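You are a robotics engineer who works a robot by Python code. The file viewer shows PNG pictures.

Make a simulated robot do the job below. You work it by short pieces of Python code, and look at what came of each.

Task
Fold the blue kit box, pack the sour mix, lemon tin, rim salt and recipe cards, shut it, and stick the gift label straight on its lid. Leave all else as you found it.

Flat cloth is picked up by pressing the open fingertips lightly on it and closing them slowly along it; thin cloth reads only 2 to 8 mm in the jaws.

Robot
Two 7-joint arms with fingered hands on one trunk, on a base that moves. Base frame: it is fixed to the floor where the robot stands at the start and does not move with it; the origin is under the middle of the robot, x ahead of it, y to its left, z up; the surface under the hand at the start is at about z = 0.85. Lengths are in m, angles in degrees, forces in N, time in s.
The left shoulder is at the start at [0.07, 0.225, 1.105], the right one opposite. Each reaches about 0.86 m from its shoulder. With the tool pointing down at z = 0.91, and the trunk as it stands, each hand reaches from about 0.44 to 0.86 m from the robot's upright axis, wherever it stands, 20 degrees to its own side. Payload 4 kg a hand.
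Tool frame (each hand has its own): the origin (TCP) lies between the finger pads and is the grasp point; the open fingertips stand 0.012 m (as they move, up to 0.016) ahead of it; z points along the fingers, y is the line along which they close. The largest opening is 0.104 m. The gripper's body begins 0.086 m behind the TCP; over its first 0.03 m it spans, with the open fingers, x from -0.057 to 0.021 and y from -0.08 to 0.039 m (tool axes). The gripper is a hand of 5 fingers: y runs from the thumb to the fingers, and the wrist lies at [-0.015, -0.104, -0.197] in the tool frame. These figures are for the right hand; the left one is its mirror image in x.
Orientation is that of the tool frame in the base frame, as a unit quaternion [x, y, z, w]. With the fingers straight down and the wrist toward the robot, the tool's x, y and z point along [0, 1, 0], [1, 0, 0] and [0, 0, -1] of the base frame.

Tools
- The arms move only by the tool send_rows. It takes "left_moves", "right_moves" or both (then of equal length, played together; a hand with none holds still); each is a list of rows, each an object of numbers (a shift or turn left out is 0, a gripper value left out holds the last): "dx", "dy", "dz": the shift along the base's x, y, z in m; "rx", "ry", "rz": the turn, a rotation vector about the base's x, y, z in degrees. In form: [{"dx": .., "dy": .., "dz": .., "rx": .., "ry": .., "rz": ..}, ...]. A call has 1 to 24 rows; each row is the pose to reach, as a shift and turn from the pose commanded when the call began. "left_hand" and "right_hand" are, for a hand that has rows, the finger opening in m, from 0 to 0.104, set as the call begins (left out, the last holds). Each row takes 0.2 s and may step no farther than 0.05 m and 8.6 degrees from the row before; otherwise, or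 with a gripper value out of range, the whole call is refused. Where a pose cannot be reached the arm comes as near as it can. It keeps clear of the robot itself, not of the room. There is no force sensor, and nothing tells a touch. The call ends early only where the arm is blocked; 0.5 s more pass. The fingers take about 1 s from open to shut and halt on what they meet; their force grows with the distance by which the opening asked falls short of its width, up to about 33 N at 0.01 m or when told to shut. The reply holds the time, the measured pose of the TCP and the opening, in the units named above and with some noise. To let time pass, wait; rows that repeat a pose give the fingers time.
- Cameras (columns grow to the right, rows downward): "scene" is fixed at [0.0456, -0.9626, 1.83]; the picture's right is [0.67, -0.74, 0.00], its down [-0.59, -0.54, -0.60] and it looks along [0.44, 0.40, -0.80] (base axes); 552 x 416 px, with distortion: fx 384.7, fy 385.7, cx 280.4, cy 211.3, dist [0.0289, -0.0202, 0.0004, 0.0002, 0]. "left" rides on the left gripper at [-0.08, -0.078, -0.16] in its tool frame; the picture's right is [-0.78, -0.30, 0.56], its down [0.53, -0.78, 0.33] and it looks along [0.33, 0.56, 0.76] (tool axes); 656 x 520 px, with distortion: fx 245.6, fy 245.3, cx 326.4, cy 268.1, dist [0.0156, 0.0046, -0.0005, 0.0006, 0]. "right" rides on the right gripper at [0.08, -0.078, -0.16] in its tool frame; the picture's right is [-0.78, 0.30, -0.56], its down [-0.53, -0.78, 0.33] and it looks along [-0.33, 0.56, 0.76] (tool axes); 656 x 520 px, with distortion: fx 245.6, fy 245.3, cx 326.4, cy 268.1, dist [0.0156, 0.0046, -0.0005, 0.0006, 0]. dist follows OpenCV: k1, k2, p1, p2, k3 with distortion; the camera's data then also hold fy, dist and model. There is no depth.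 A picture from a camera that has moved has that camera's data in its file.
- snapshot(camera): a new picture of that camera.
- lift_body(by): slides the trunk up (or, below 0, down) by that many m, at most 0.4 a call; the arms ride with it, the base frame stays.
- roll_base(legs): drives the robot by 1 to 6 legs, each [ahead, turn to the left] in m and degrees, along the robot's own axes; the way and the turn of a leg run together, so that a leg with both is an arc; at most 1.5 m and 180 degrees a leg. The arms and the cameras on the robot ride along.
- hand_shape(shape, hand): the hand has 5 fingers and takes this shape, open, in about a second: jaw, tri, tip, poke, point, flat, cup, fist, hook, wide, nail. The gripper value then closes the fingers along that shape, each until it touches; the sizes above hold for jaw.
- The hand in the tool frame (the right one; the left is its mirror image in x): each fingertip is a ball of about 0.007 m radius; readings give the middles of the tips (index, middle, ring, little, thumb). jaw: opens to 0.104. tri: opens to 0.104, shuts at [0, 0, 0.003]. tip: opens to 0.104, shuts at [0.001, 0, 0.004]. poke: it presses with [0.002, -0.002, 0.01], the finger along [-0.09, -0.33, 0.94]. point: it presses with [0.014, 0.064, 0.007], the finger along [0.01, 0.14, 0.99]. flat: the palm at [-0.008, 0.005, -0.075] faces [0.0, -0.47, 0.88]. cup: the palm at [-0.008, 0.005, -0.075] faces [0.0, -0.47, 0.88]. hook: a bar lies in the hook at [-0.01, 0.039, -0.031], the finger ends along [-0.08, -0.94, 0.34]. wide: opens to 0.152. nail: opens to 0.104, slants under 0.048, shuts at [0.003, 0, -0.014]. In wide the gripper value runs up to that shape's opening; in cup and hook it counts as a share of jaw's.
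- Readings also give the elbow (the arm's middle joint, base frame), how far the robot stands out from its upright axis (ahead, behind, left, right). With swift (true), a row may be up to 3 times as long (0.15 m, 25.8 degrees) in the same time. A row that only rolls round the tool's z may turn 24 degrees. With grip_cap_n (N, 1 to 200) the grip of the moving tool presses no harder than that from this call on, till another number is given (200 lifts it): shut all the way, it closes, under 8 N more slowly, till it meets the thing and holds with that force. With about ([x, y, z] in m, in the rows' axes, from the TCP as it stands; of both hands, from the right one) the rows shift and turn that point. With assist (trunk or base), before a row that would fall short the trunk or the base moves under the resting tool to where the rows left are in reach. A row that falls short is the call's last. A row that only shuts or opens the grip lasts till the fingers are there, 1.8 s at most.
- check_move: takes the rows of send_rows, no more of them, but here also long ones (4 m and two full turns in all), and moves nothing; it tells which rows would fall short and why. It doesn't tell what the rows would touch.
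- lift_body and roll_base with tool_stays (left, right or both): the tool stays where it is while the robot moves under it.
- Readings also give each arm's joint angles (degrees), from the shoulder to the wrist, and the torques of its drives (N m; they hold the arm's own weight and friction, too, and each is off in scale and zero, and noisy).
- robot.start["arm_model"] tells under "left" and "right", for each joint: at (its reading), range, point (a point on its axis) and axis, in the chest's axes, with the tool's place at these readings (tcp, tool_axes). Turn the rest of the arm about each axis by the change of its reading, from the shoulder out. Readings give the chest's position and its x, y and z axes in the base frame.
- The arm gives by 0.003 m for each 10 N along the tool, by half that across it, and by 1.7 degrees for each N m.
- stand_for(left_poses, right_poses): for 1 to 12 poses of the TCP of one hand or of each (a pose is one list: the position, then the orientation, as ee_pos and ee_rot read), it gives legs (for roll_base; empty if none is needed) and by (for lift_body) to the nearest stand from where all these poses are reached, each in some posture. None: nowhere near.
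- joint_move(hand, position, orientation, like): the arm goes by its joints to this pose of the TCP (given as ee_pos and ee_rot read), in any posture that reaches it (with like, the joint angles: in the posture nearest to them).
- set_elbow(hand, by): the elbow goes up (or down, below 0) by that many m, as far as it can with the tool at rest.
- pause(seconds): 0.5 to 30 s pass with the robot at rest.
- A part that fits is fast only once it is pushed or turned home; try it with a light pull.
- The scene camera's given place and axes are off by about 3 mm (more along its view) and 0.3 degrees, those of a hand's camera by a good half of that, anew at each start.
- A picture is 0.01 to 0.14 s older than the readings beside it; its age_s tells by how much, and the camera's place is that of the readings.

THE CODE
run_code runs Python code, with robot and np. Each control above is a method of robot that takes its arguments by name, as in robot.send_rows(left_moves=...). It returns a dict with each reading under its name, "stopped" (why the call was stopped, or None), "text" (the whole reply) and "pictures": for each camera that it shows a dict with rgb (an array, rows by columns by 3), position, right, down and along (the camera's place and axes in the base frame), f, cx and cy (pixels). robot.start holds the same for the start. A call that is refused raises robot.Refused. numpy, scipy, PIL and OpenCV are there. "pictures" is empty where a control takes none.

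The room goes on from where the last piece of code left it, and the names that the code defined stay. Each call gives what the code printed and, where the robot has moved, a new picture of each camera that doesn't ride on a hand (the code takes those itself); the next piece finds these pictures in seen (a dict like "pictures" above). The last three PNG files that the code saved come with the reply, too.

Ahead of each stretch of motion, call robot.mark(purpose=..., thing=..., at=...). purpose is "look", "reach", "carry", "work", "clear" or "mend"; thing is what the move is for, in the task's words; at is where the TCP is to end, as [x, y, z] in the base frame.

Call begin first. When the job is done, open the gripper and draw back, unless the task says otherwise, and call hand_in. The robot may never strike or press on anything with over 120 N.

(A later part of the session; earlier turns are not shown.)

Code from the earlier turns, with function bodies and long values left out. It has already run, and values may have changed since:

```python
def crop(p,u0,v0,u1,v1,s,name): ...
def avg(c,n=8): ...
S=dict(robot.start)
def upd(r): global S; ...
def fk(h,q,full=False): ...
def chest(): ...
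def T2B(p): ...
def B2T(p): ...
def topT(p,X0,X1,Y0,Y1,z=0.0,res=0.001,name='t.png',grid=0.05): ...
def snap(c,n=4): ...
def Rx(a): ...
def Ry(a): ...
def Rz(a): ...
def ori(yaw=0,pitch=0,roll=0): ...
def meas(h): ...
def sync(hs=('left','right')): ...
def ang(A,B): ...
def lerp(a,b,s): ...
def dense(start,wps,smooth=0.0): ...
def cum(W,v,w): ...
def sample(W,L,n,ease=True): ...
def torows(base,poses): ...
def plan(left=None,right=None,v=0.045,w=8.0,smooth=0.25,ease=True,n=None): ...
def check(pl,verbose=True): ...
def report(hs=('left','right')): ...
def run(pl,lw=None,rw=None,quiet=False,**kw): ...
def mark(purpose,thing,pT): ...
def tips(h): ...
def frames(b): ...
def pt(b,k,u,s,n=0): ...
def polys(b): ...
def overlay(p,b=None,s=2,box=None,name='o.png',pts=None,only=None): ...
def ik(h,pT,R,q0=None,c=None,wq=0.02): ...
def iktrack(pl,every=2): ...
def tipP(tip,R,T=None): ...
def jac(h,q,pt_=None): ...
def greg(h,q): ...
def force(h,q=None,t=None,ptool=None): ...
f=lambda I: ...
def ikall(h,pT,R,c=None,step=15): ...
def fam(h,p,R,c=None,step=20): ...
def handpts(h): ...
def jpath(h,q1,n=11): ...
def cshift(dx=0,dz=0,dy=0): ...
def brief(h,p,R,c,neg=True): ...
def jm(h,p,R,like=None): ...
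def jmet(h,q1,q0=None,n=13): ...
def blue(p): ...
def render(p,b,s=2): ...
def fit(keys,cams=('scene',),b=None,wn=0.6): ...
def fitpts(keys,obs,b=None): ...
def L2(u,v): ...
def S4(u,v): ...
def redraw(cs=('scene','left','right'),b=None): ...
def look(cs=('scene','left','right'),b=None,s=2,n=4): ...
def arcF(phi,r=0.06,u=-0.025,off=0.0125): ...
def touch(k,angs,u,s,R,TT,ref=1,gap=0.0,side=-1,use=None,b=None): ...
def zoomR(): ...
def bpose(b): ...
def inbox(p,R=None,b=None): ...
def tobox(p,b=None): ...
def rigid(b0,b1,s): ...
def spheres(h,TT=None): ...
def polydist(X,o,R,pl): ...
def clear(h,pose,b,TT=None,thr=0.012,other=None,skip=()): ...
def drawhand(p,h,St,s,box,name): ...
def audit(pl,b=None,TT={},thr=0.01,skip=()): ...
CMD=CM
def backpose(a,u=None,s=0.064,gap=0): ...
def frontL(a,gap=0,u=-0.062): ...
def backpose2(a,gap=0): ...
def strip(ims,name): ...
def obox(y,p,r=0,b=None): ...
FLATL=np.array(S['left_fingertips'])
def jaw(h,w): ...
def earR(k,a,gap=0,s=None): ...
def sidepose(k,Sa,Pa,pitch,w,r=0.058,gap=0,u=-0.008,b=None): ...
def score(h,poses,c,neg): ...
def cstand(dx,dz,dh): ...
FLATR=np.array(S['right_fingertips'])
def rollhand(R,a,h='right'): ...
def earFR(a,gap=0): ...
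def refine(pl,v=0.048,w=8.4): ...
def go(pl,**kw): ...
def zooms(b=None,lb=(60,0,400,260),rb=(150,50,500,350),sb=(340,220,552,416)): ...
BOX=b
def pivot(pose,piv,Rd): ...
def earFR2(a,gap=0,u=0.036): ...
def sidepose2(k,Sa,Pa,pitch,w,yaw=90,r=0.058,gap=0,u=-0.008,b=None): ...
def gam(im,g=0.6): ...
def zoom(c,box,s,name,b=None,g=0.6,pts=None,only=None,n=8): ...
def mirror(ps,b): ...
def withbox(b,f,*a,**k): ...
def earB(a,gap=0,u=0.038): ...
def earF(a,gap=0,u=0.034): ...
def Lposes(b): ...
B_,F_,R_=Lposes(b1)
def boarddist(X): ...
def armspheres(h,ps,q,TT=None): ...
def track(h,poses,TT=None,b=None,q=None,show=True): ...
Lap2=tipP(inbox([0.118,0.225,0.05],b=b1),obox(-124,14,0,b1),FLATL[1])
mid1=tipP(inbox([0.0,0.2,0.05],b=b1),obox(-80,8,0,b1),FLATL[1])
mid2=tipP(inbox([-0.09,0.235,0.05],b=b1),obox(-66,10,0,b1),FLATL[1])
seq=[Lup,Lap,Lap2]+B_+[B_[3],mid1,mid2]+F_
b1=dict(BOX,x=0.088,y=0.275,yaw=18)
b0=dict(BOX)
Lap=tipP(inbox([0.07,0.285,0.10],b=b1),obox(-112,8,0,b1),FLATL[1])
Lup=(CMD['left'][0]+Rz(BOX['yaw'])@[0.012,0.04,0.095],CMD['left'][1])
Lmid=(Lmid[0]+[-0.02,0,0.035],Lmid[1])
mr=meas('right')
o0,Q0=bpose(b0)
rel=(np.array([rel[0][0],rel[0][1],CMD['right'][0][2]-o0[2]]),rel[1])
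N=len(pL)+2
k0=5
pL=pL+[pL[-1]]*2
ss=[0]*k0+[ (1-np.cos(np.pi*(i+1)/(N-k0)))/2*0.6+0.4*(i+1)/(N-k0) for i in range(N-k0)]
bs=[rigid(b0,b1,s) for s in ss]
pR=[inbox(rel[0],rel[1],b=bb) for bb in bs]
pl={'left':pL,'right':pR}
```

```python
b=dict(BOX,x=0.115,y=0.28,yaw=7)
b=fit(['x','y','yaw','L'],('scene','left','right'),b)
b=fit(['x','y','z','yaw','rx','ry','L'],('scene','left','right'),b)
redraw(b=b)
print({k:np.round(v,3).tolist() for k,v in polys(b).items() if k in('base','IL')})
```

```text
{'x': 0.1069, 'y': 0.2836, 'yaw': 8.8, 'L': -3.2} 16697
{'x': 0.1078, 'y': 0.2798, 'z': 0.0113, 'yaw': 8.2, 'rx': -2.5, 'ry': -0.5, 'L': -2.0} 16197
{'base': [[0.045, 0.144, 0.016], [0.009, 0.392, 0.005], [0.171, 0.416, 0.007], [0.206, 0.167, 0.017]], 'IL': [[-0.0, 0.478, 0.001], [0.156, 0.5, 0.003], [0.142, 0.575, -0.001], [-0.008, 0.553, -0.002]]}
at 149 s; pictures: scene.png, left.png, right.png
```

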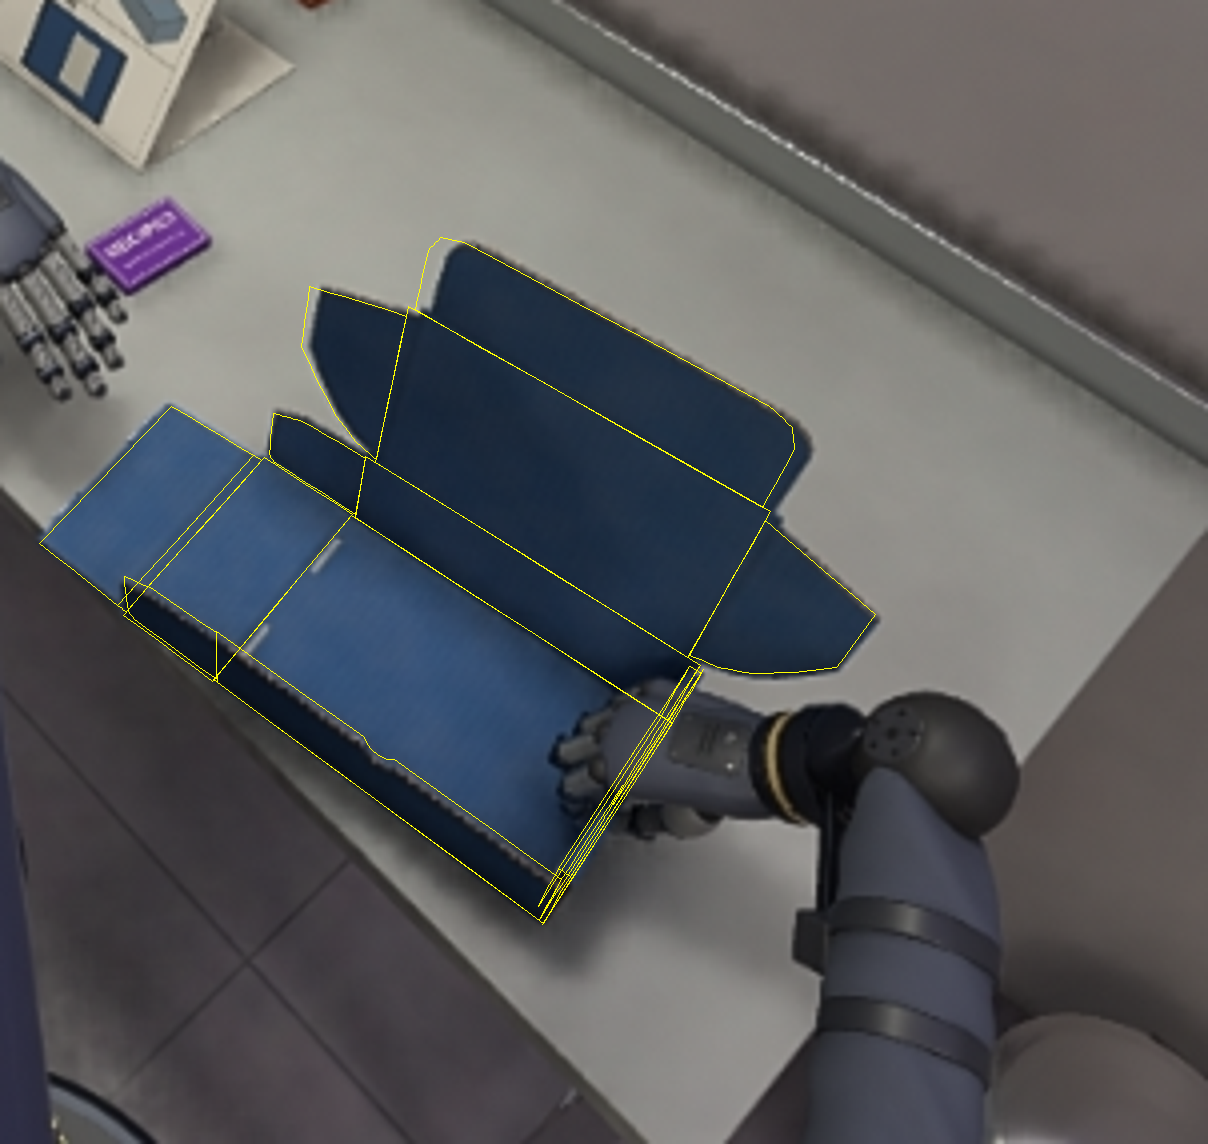

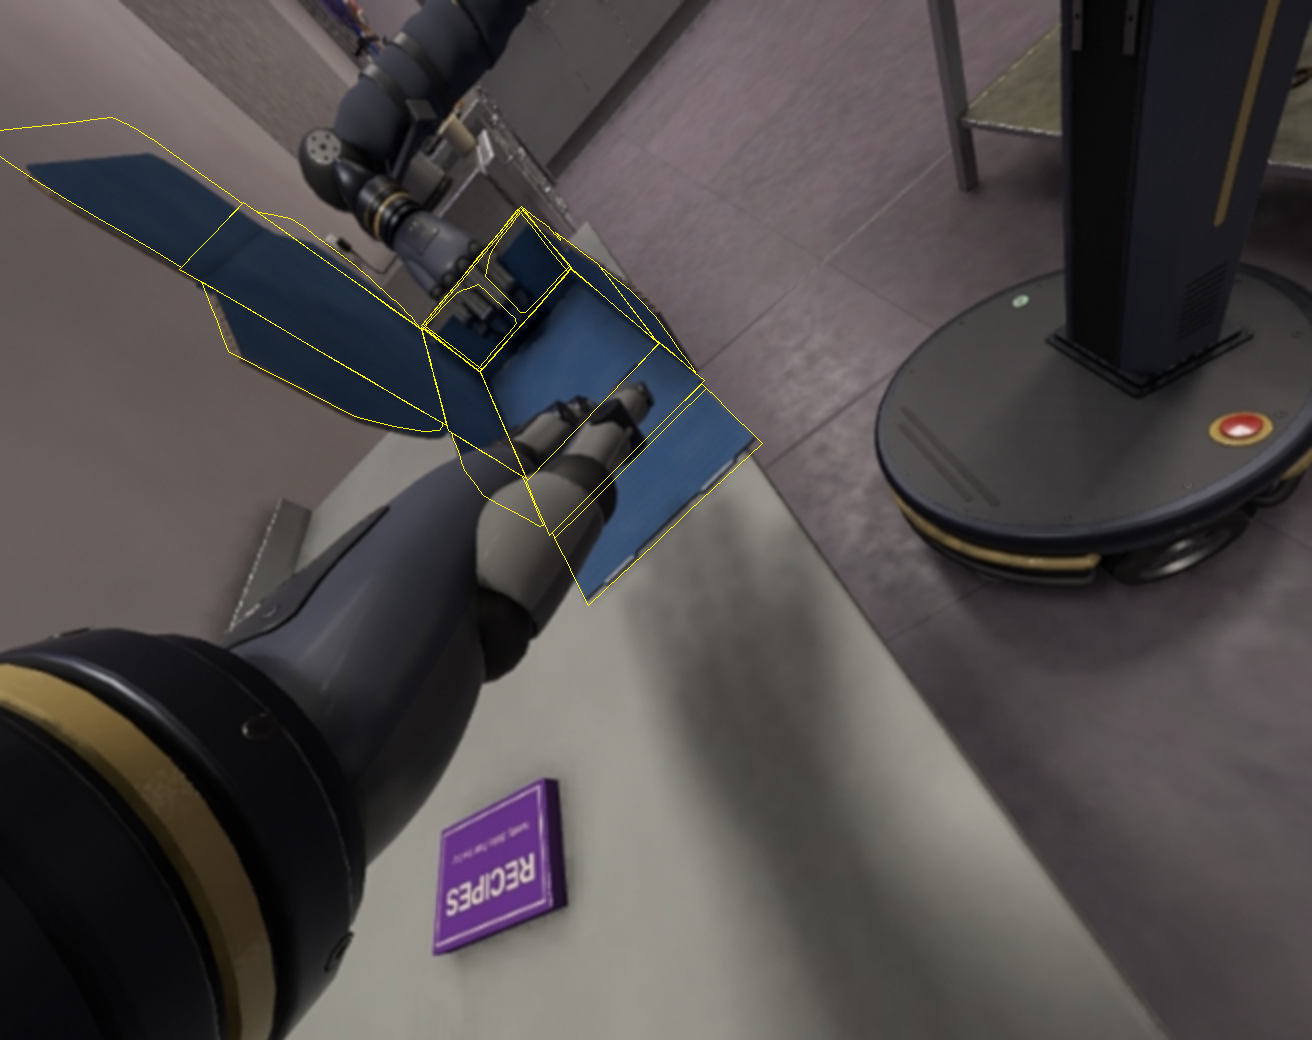

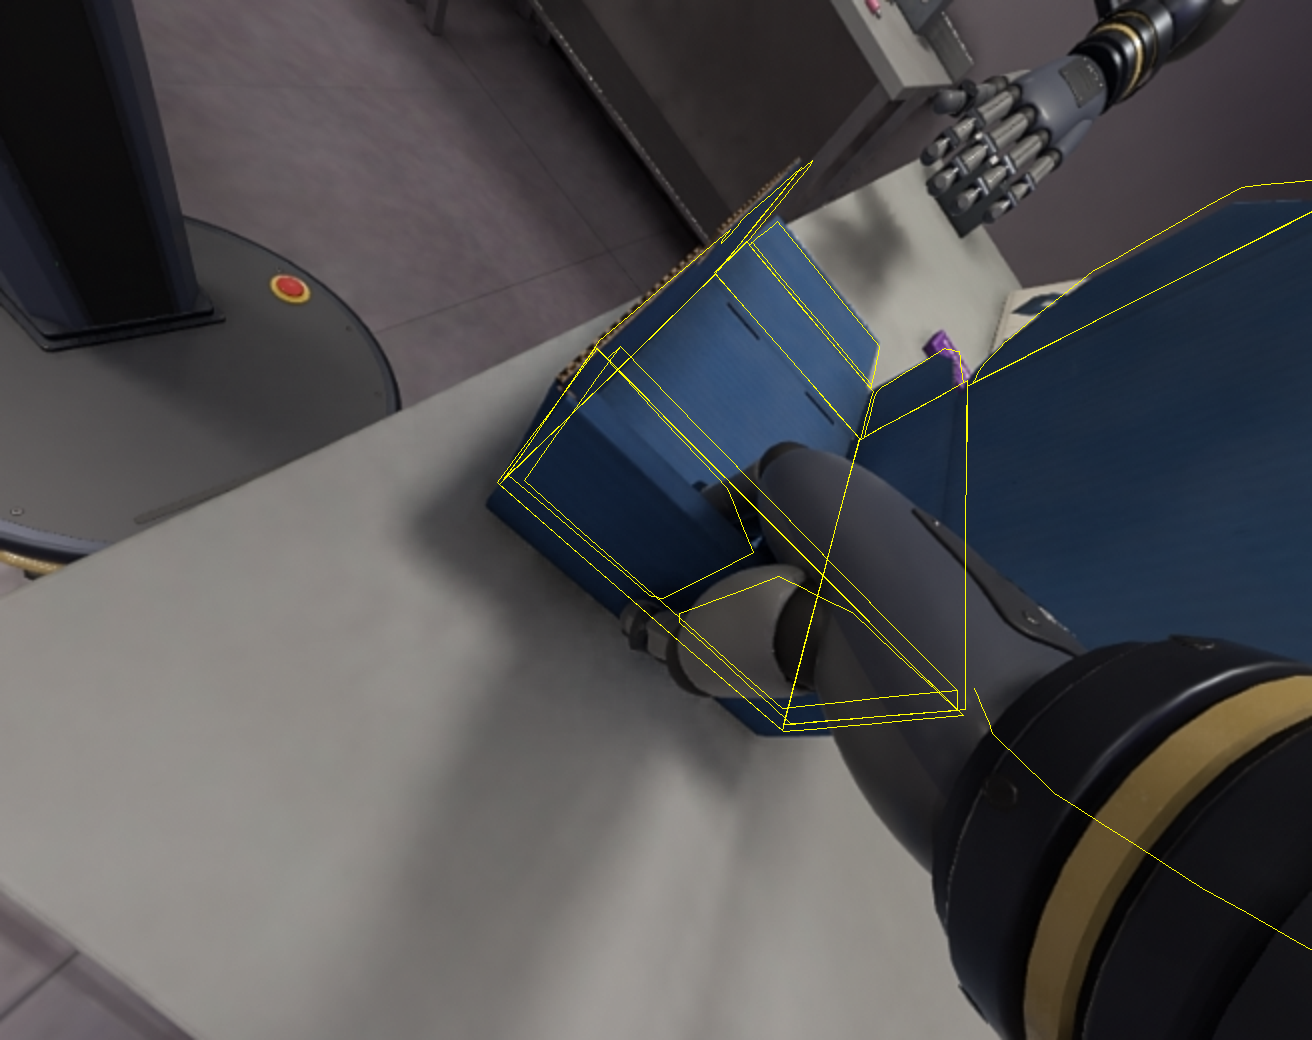

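```python
obs=[('scene','IL',-0.076,0.0735,S4(44,535)),('scene','IL',0.076,0.0735,S4(167,404)),('scene','LL',0.129,0.069,S4(321,288)),('scene','LR',0.129,0.069,S4(879,620)),('scene','SR',-0.0825,0,S4(549,921)),
('left','IL',-0.076,0.0735,L2(755,439)),('left','IL',0.076,0.0735,L2(586,600)),('left','LL',0.129,0.069,L2(241,360)),('left','LL',0.151,0,L2(214,293)),
('right','SR',-0.0825,0,L2(487,505)),('right','SR',0.0825,0,L2(762,737)),('right','IL',0.076,0.0735,L2(879,342)),('right','IL',-0.076,0.0735,L2(779,217)),('right','F',-0.1225,0.0785,L2(560,384))]
b=fitpts(['x','y','z','yaw','rx','ry','L','F'],obs,dict(BOX,x=0.11,y=0.275,yaw=7))
b=fitpts(['x','y','yaw','L','F'],obs,dict(BOX,x=0.11,y=0.275,yaw=7))
redraw(b=b)
```

```text
{'x': 0.1102, 'y': 0.2799, 'z': 0.0001, 'yaw': 8.9, 'rx': 0.2, 'ry': 0.2, 'L': -2.8, 'F': 84.3} [-0.5  2.4  1.3  0.9  0.8  1.1  1.   2.3 -1.7  1.9  1.8 -1.3  0.8  1.1
 -2.2 -1.4  0.5  1.1  1.6  1.4 -0.6 -0.3  0.5  1.9 -0.2  0.9  0.7 -0.8]
{'x': 0.1099, 'y': 0.2788, 'yaw': 8.9, 'L': -3.3, 'F': 85.0} [-0.3  2.6  1.5  0.9  1.1  0.8  1.7  2.  -1.2  2.2  1.3 -2.3  0.1  0.
 -4.  -2.6 -1.3 -0.1  1.   0.9  0.6  0.4  1.   1.6 -0.1  0.5  1.7 -2. ]
at 149 s; pictures: scene.png, left.png, right.png
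```

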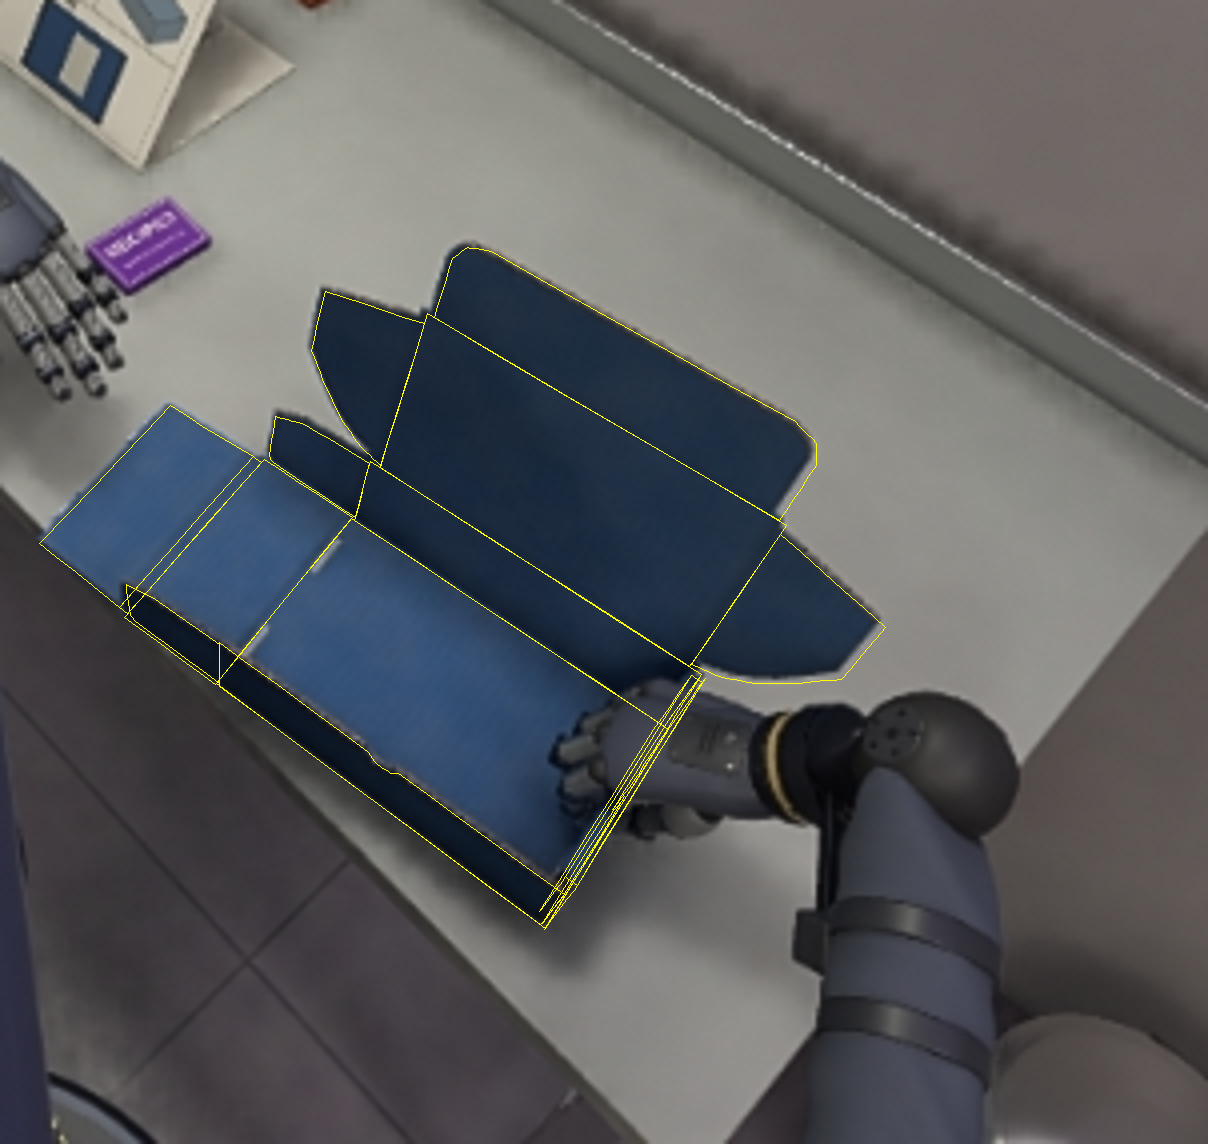

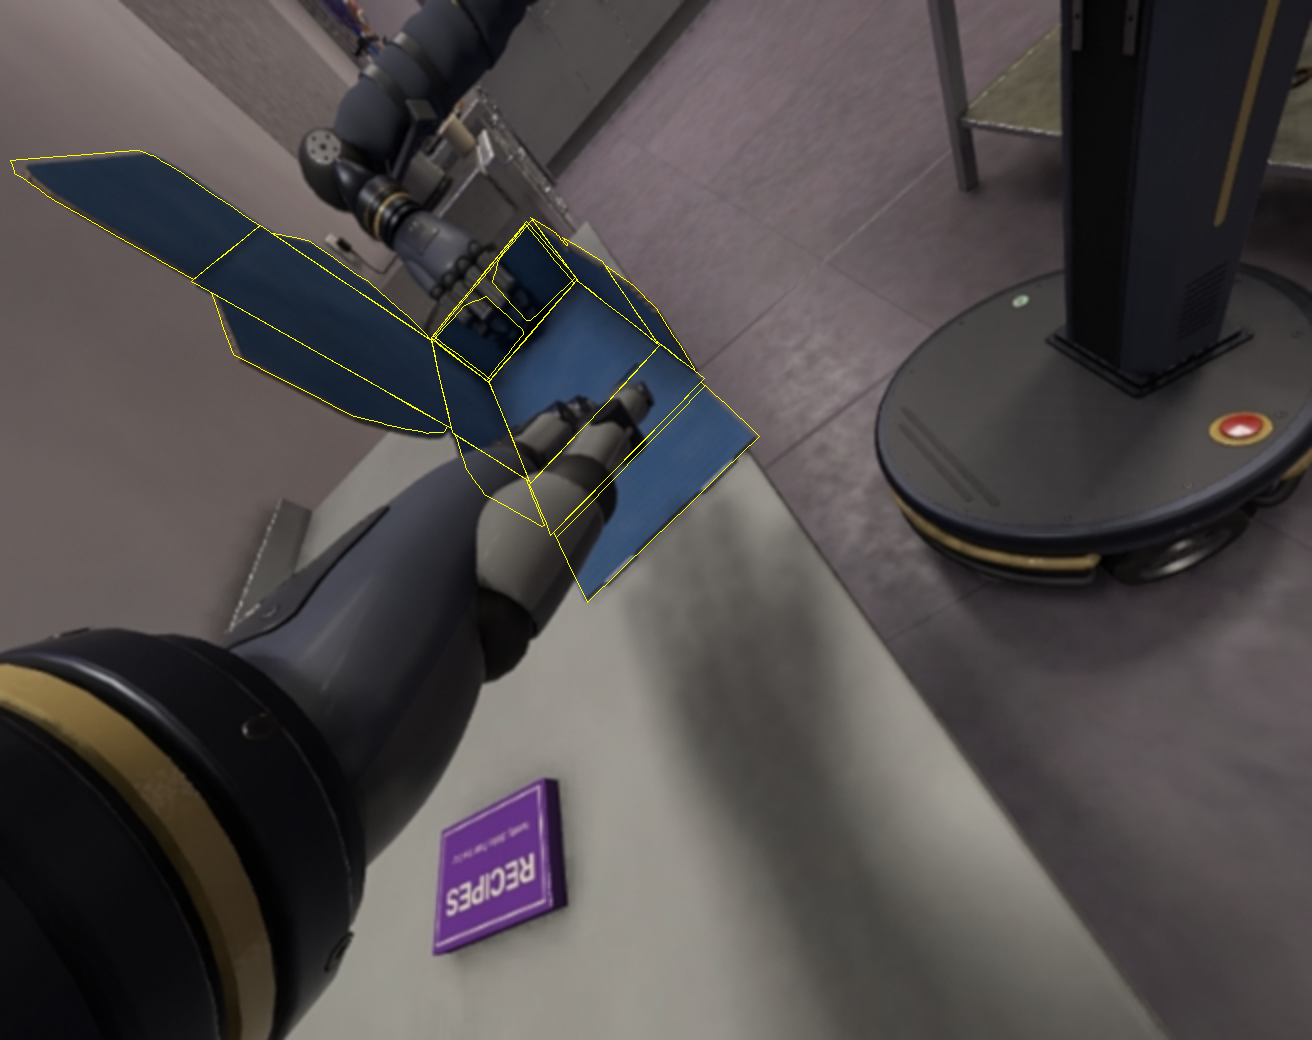

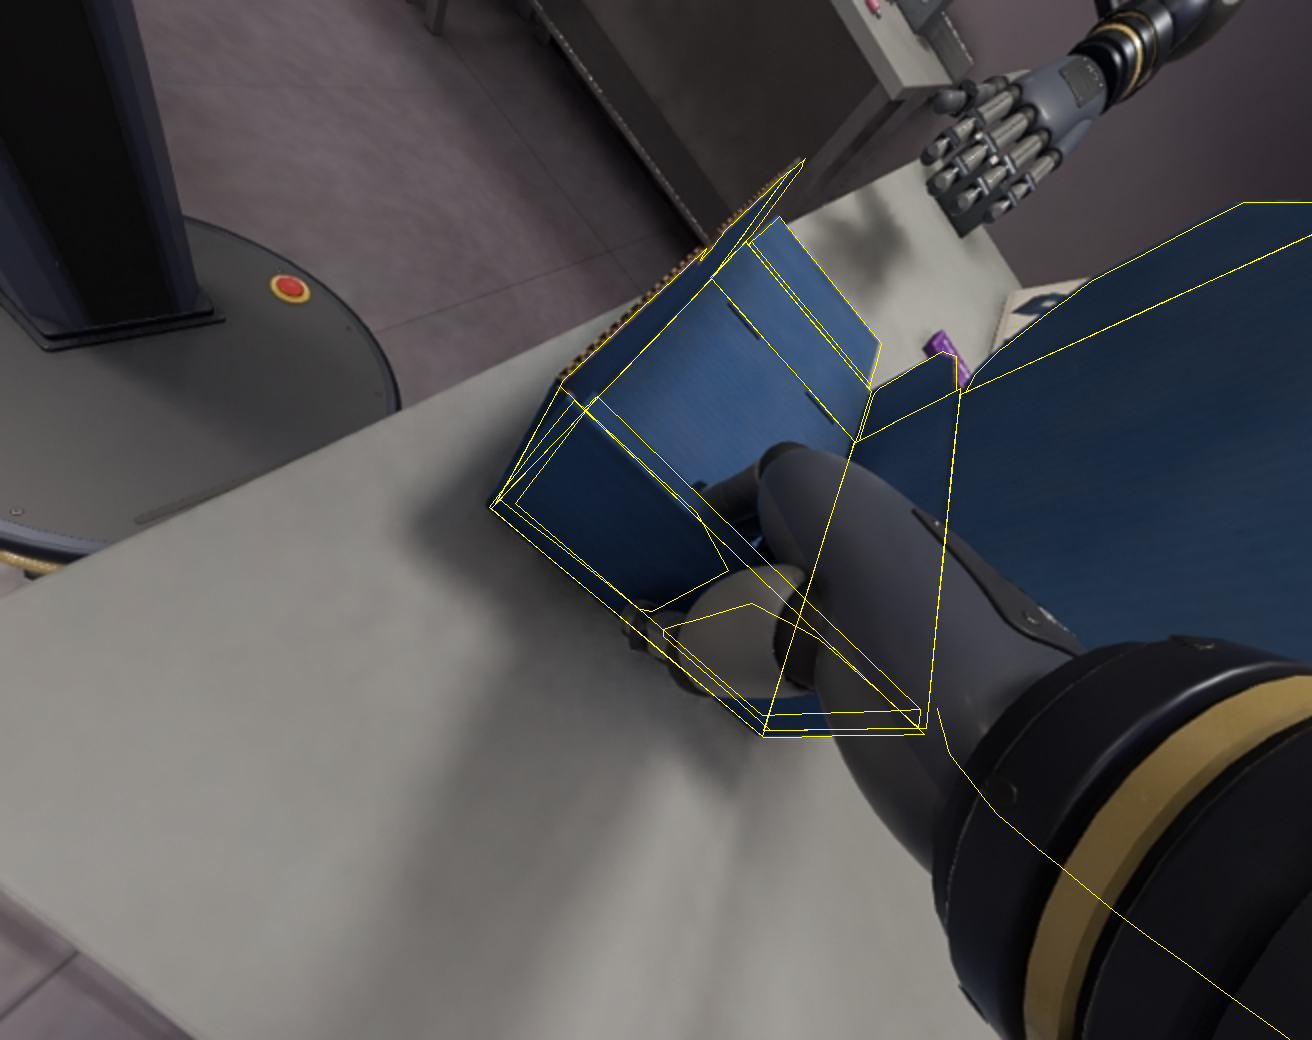

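```python
BOX.update(b)
pv=inbox([-0.008,-0.122,0.025])
tg=pivot(CMD['right'],pv,Rz(12)); tg=(tg[0]+[-0.004,0,0],tg[1])
pl=plan(right=[tg],n=4,ease=True)
mark('carry','blue kit box',tg[0])
go(pl)
c0=np.array([BOX['x'],BOX['y'],0.025]); c1=pv+Rz(12)@(c0-pv)+[-0.004,0,0]
BOX.update(x=c1[0],y=c1[1],yaw=BOX['yaw']+12)
look(b=BOX)
```

```text
right T [0.1198 0.1455 0.0235] err mm [-1.3  0.5 -1.5] ang 0.6 w 0.0138 q [49.1, 13.3, -47.4, 59.8, -101.8, 94.0, 86.8] tq [16.26, -0.77, 3.96, 4.27, 0.54, 0.04, -0.08]
at 151 s; pictures: scene, scene.png, left.png, right.png
```

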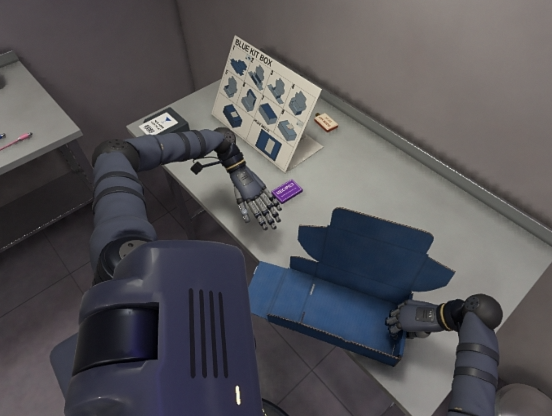

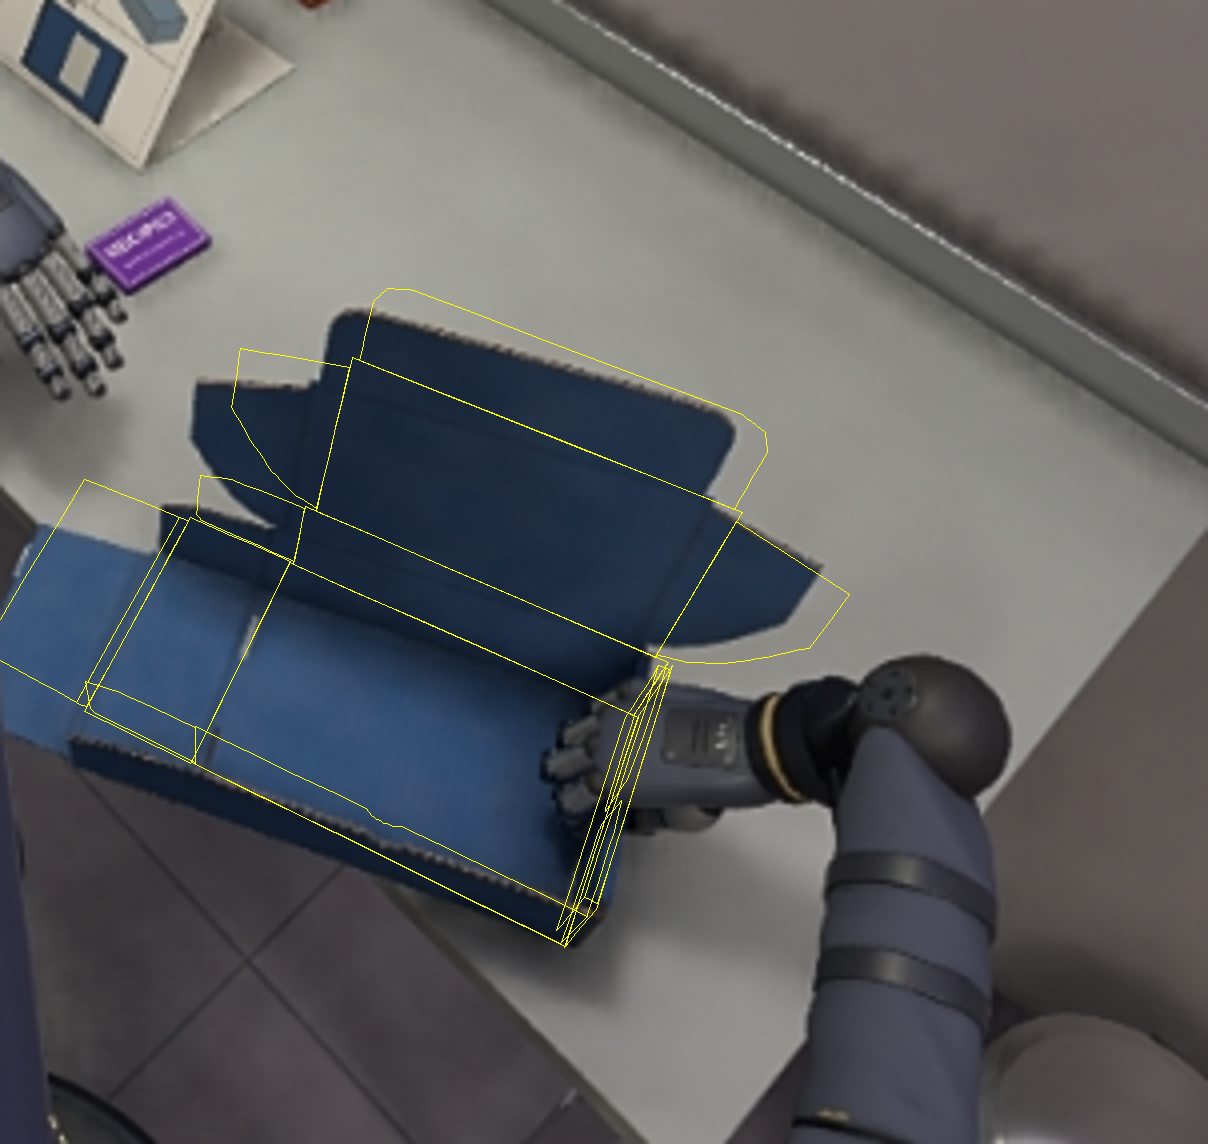

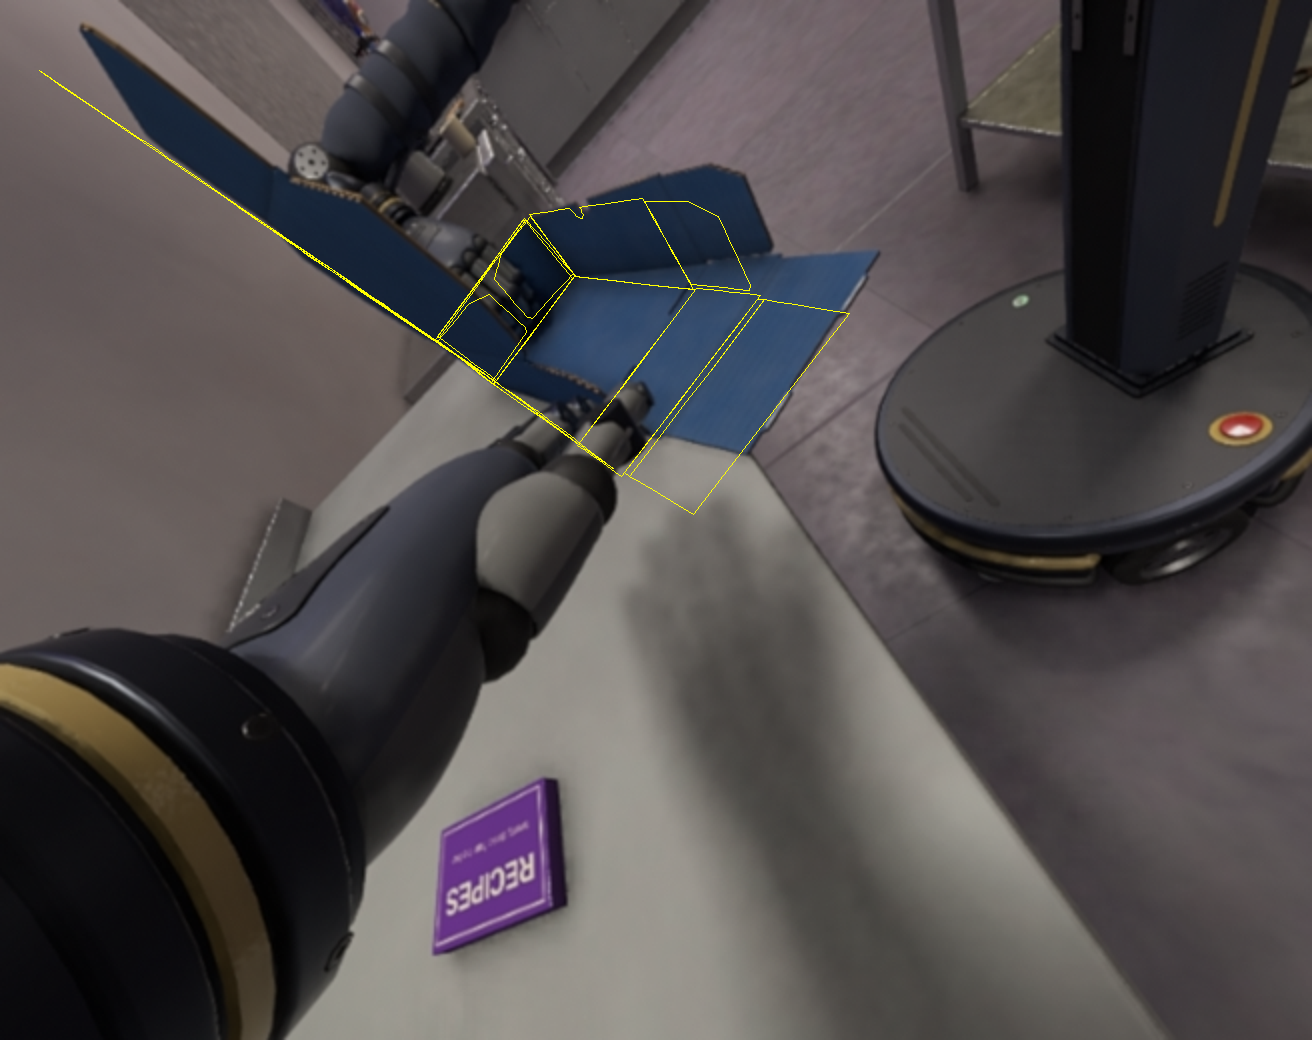

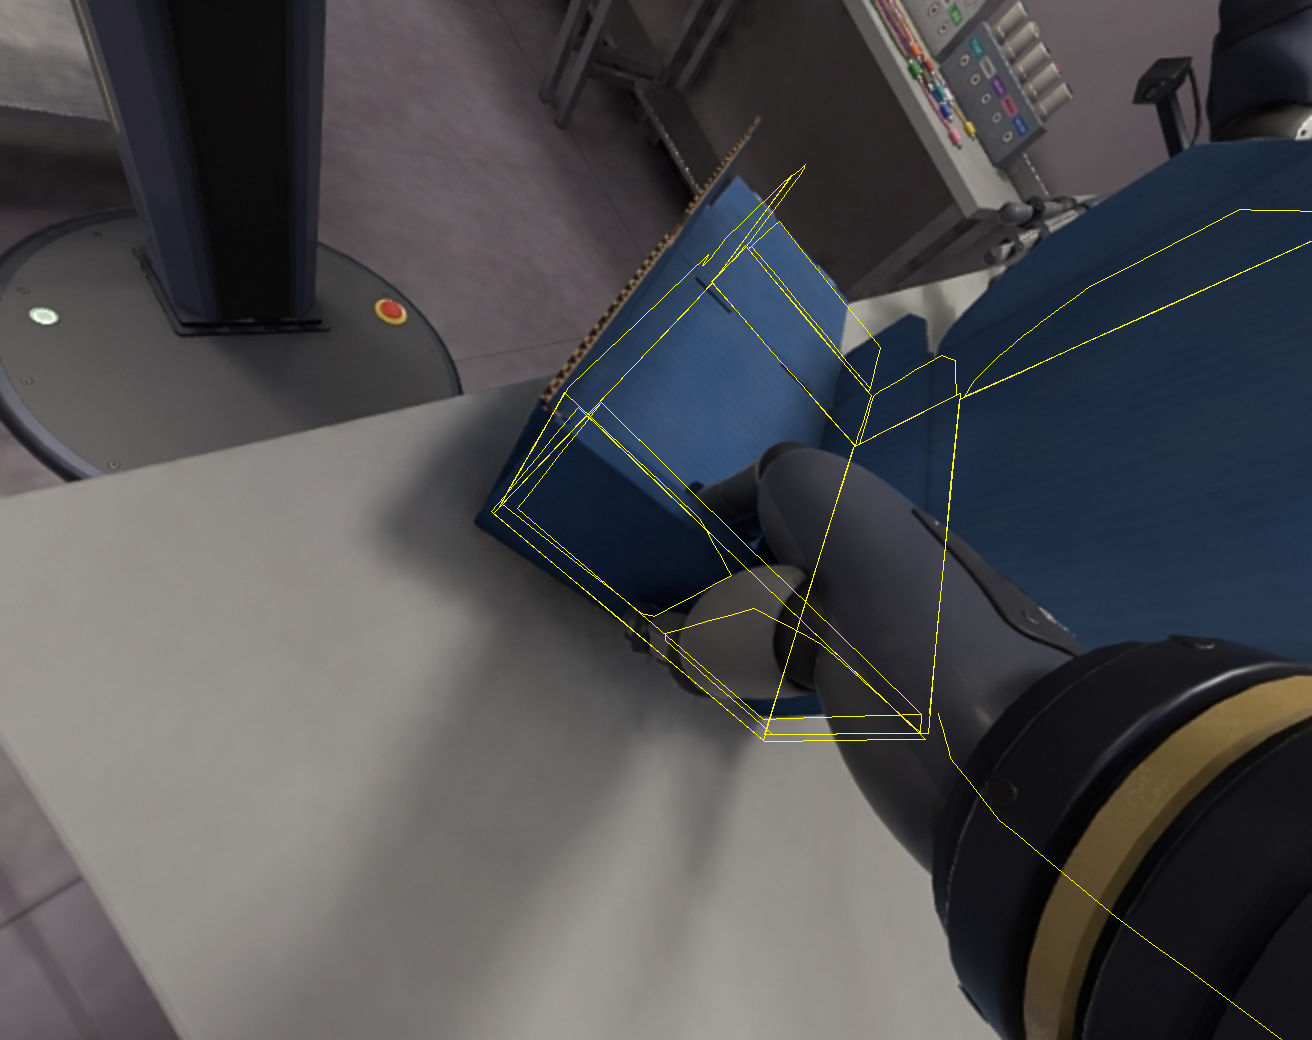

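```python
obs=[('scene','IL',0.076,0.0735,S4(38,525)),('scene','LL',0.129,0.069,S4(197,382)),('scene','LR',0.129,0.069,S4(822,567)),('scene','SR',-0.0825,0,S4(572,946)),
('left','IL',-0.076,0.0735,L2(879,251)),('left','IL',0.076,0.0735,L2(750,453)),('left','FL',0.061,0.077,L2(745,170)),
('right','SR',-0.0825,0,L2(474,521)),('right','IL',-0.076,0.0735,L2(738,177)),('right','F',-0.1225,0.0785,L2(543,404)),('right','BL',0.061,0.077,L2(915,314))]
b=fitpts(['x','y','z','yaw','rx','ry','L','F'],obs,dict(BOX,x=0.06,y=0.265,yaw=29))
b_=fitpts(['x','y','yaw','L','F'],obs,dict(BOX,x=0.06,y=0.265,yaw=29))
def com(b):
    t=0;c=0
    for k,Q in polys(b).items():
        A=np.linalg.norm(np.cross(Q-Q[0],np.roll(Q,-1,0)-Q[0]).sum(0))/2; t+=A; c=c+A*Q.mean(0)
    return c/t,t
print(com(b_)); redraw(b=b)
```

```text
{'x': 0.0654, 'y': 0.2697, 'z': 0.0003, 'yaw': 27.4, 'rx': 0.3, 'ry': -0.2, 'L': -6.5, 'F': 85.0} [ 2.   0.8  1.6 -0.6  1.3  1.1  0.5  2.6  2.5 -1.4 -0.6  0.4  0.3 -0.
  1.3  1.2  0.8  1.6  0.4 -0.5 -1.2 -0.9]
{'x': 0.0659, 'y': 0.2684, 'yaw': 27.5, 'L': -5.8, 'F': 84.8} [ 2.3  1.1  1.5 -0.3  1.7  0.9  1.4  2.4  1.5 -1.9 -1.  -0.1 -0.5 -0.7
  1.3  1.5  0.5  1.5  1.4 -1.9 -1.1 -0.8]
(array([0.08648732, 0.2926981 , 0.07546703]), np.float64(0.21960099999999996))
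at 151 s; pictures: scene.png, left.png, right.png
```

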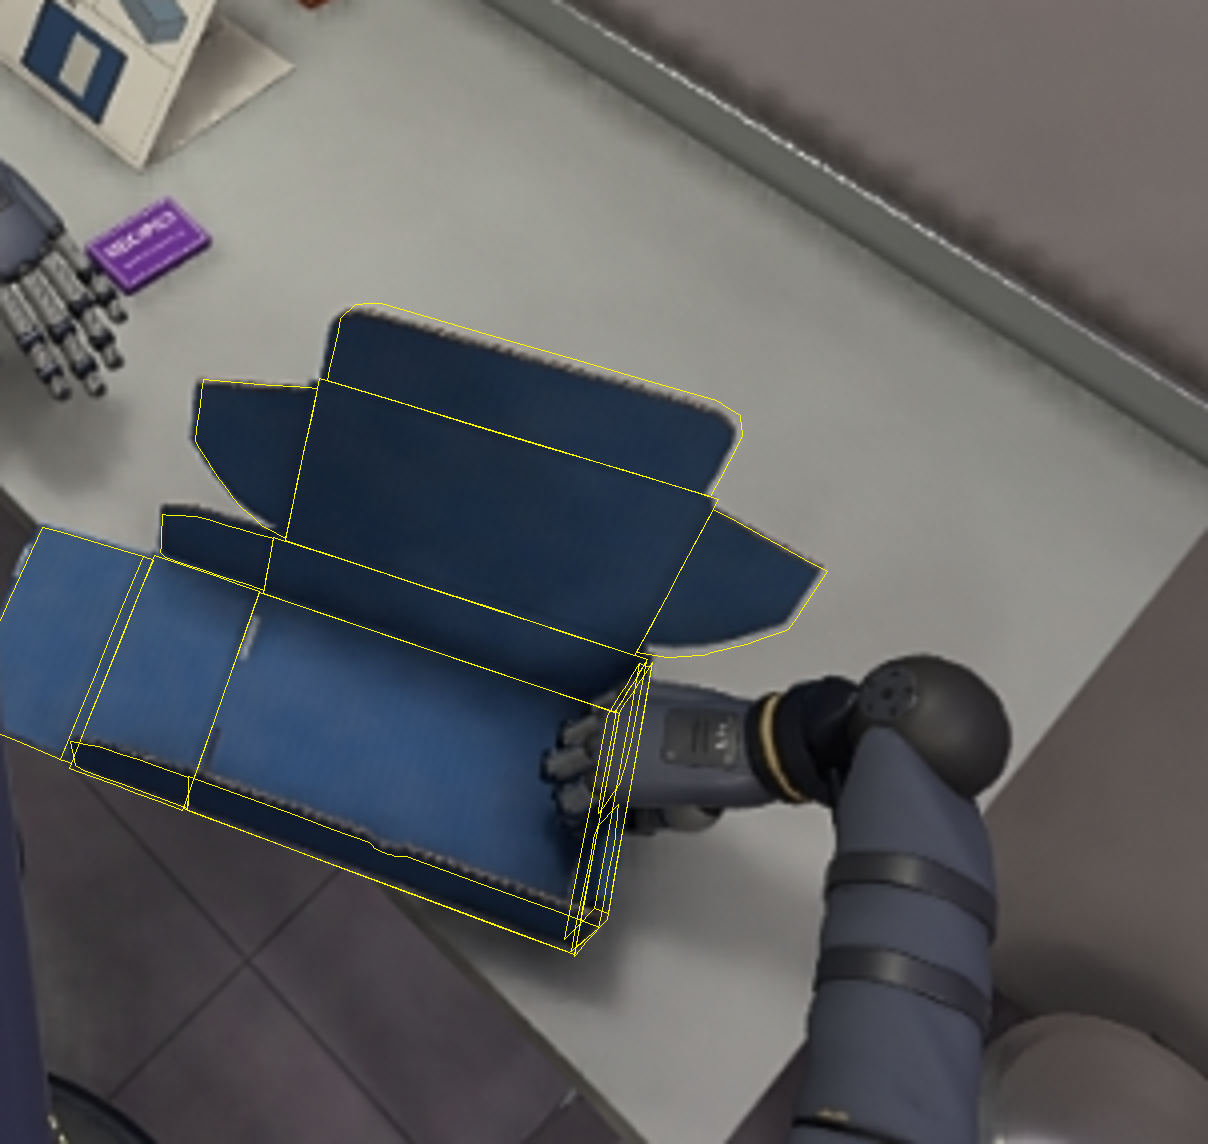

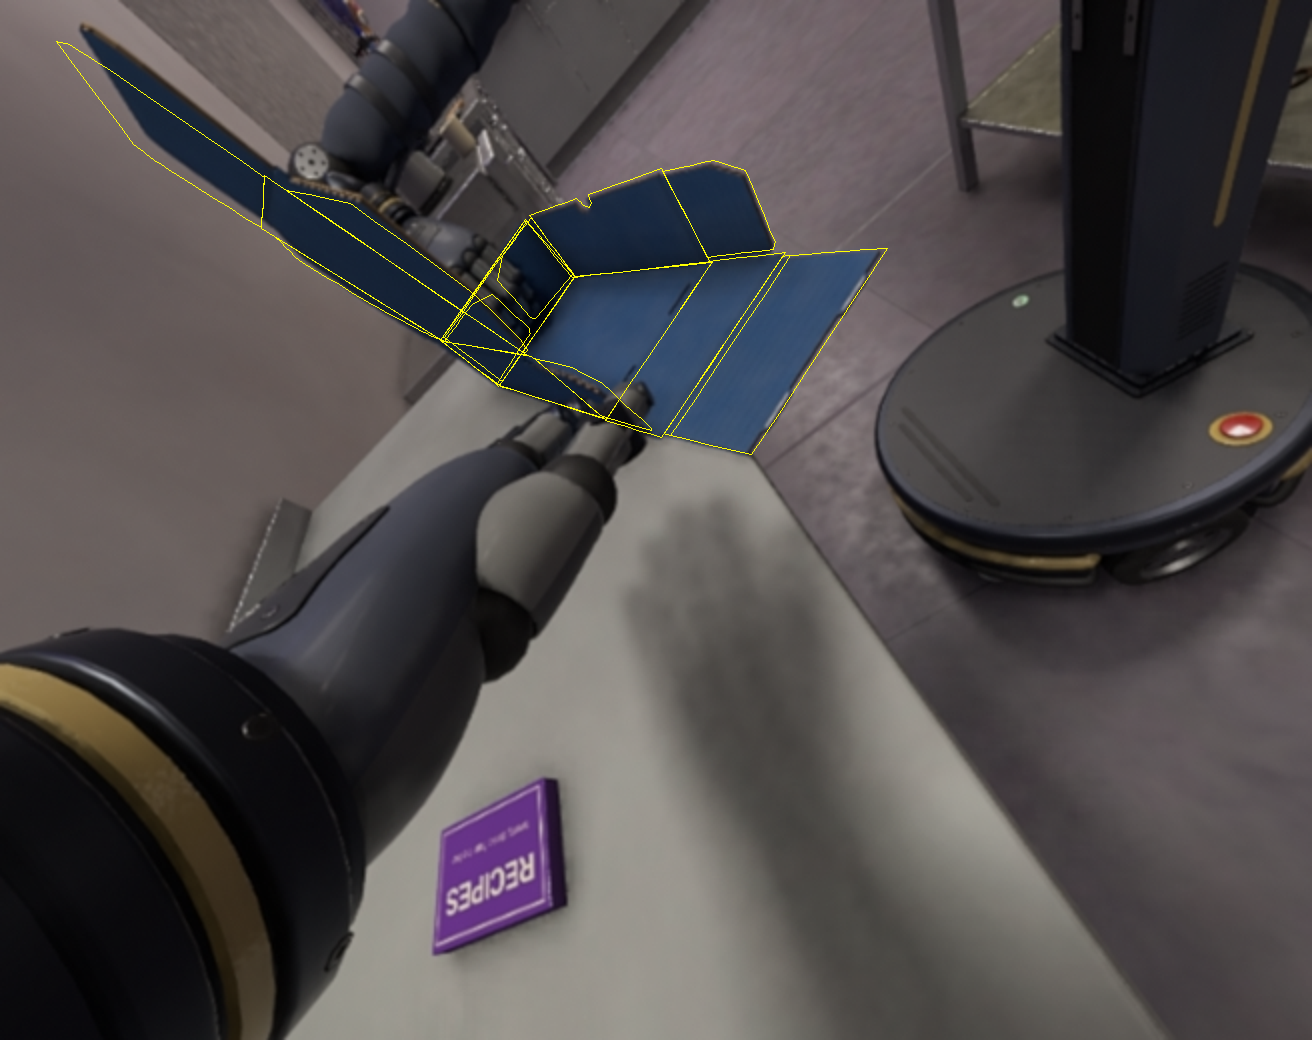

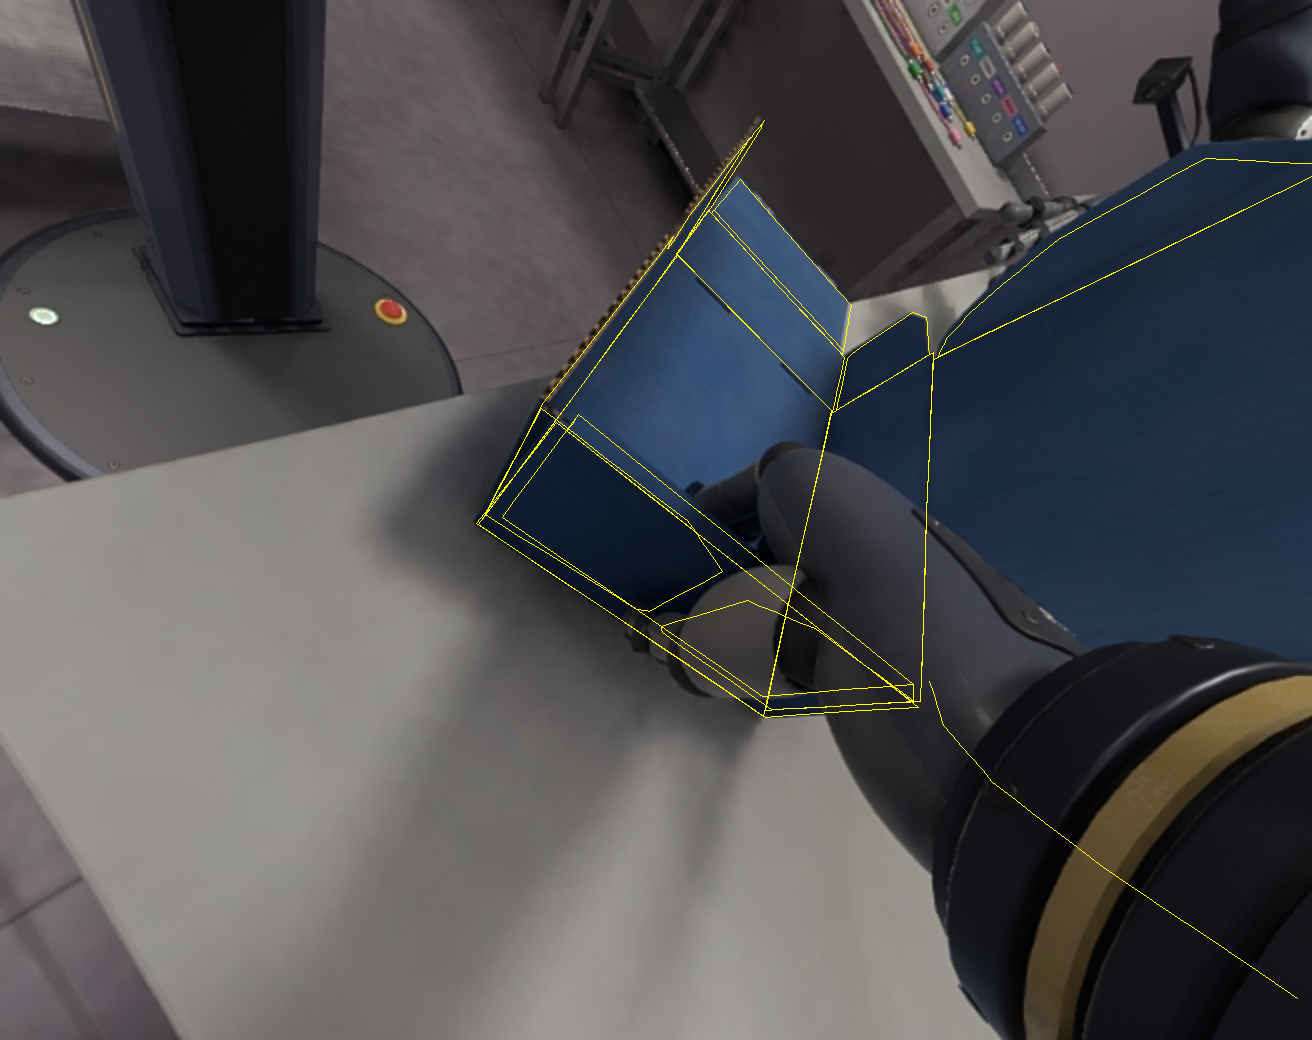

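```python
BOX.update(b_); BOX.update(L=-4)
def earF(a,gap=0,u=0.034):
    y=np.interp(a,[0,60,100,140],[70,80,95,110]); p=np.interp(a,[0,60,140],[8,5,0]); ss=np.interp(a,[0,60,140],[0.058,0.055,0.048]); ro=np.interp(a,[30,115],[-12,-36])
    return touch('FR',{'FR':a},u,ss,rollhand(obox(y,p),ro),FLATR,gap=gap,use=[0,1,2,3])
for dx,dy,dyaw,dz in [(0,0,0,0),(0,0,0,0.06),(0.04,0,0,0),(0.04,0.03,0,0),(0.03,0.01,-6,0),(0.04,0.05,0,0.0)]:
    b1=dict(BOX,x=BOX['x']+dx,y=BOX['y']+dy,yaw=BOX['yaw']+dyaw); B_,F_,R_=Lposes(b1); c=cshift(0,dz)
    print(dx,dy,dyaw,dz,score('left',B_,c,True),score('left',F_,c,True),score('left',R_,c,True),score('right',[(inbox([-0.005,-0.03,0.006],b=b1),obox(yy,0,0,b1)) for yy in (90,70)],c,False))
print([clear('left',ps,dict(b1,BL=87,FL=a),FLATL,0.012) for a,ps in zip((0,30,60,100,130),F_)])
```

```text
0 0 0 0 [37, 48, 44, 27, 19] [4, 6, 8, 13, 17] [19, 23, 24, 20, 22, 20, 22, 22, 22, 20, 20, 22, 22] [38, 44]
0 0 0 0.06 [38, 47, 53, 36, 29] [16, 17, 18, 23, 27] [22, 20, 20, 22, 29, 30, 31, 32, 32, 28, 28, 30, 31] [34, 41]
0.04 0 0 0 [34, 46, 51, 33, 25] [4, 8, 11, 19, 23] [19, 21, 22, 25, 25, 25, 28, 28, 29, 27, 28, 29, 29] [32, 39]
0.04 0.03 0 0 [30, 43, 52, 35, 27] [6, 10, 13, 20, 25] [15, 17, 23, 26, 28, 28, 29, 30, 30, 28, 28, 29, 29] [28, 35]
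0.03 0.01 -6 0 [24, 40, 50, 39, 30] [8, 13, 16, 23, 28] [12, 17, 27, 31, 31, 31, 33, 33, 33, 30, 30, 31, 32] [36, 41]
0.04 0.05 0 0.0 [27, 41, 49, 37, 28] [7, 12, 15, 22, 26] [12, 14, 22, 19, 28, 30, 31, 31, 31, 28, 28, 30, 30] [25, 33]
[{}, {'FL': ('ring', 1)}, {'FL': ('ring', 1)}, {'FL': ('mid', 0), 'BL': ('lit', 8)}, {'FL': ('mid', 1)}]
at 151 s; pictures: none, as the robot has not moved
```

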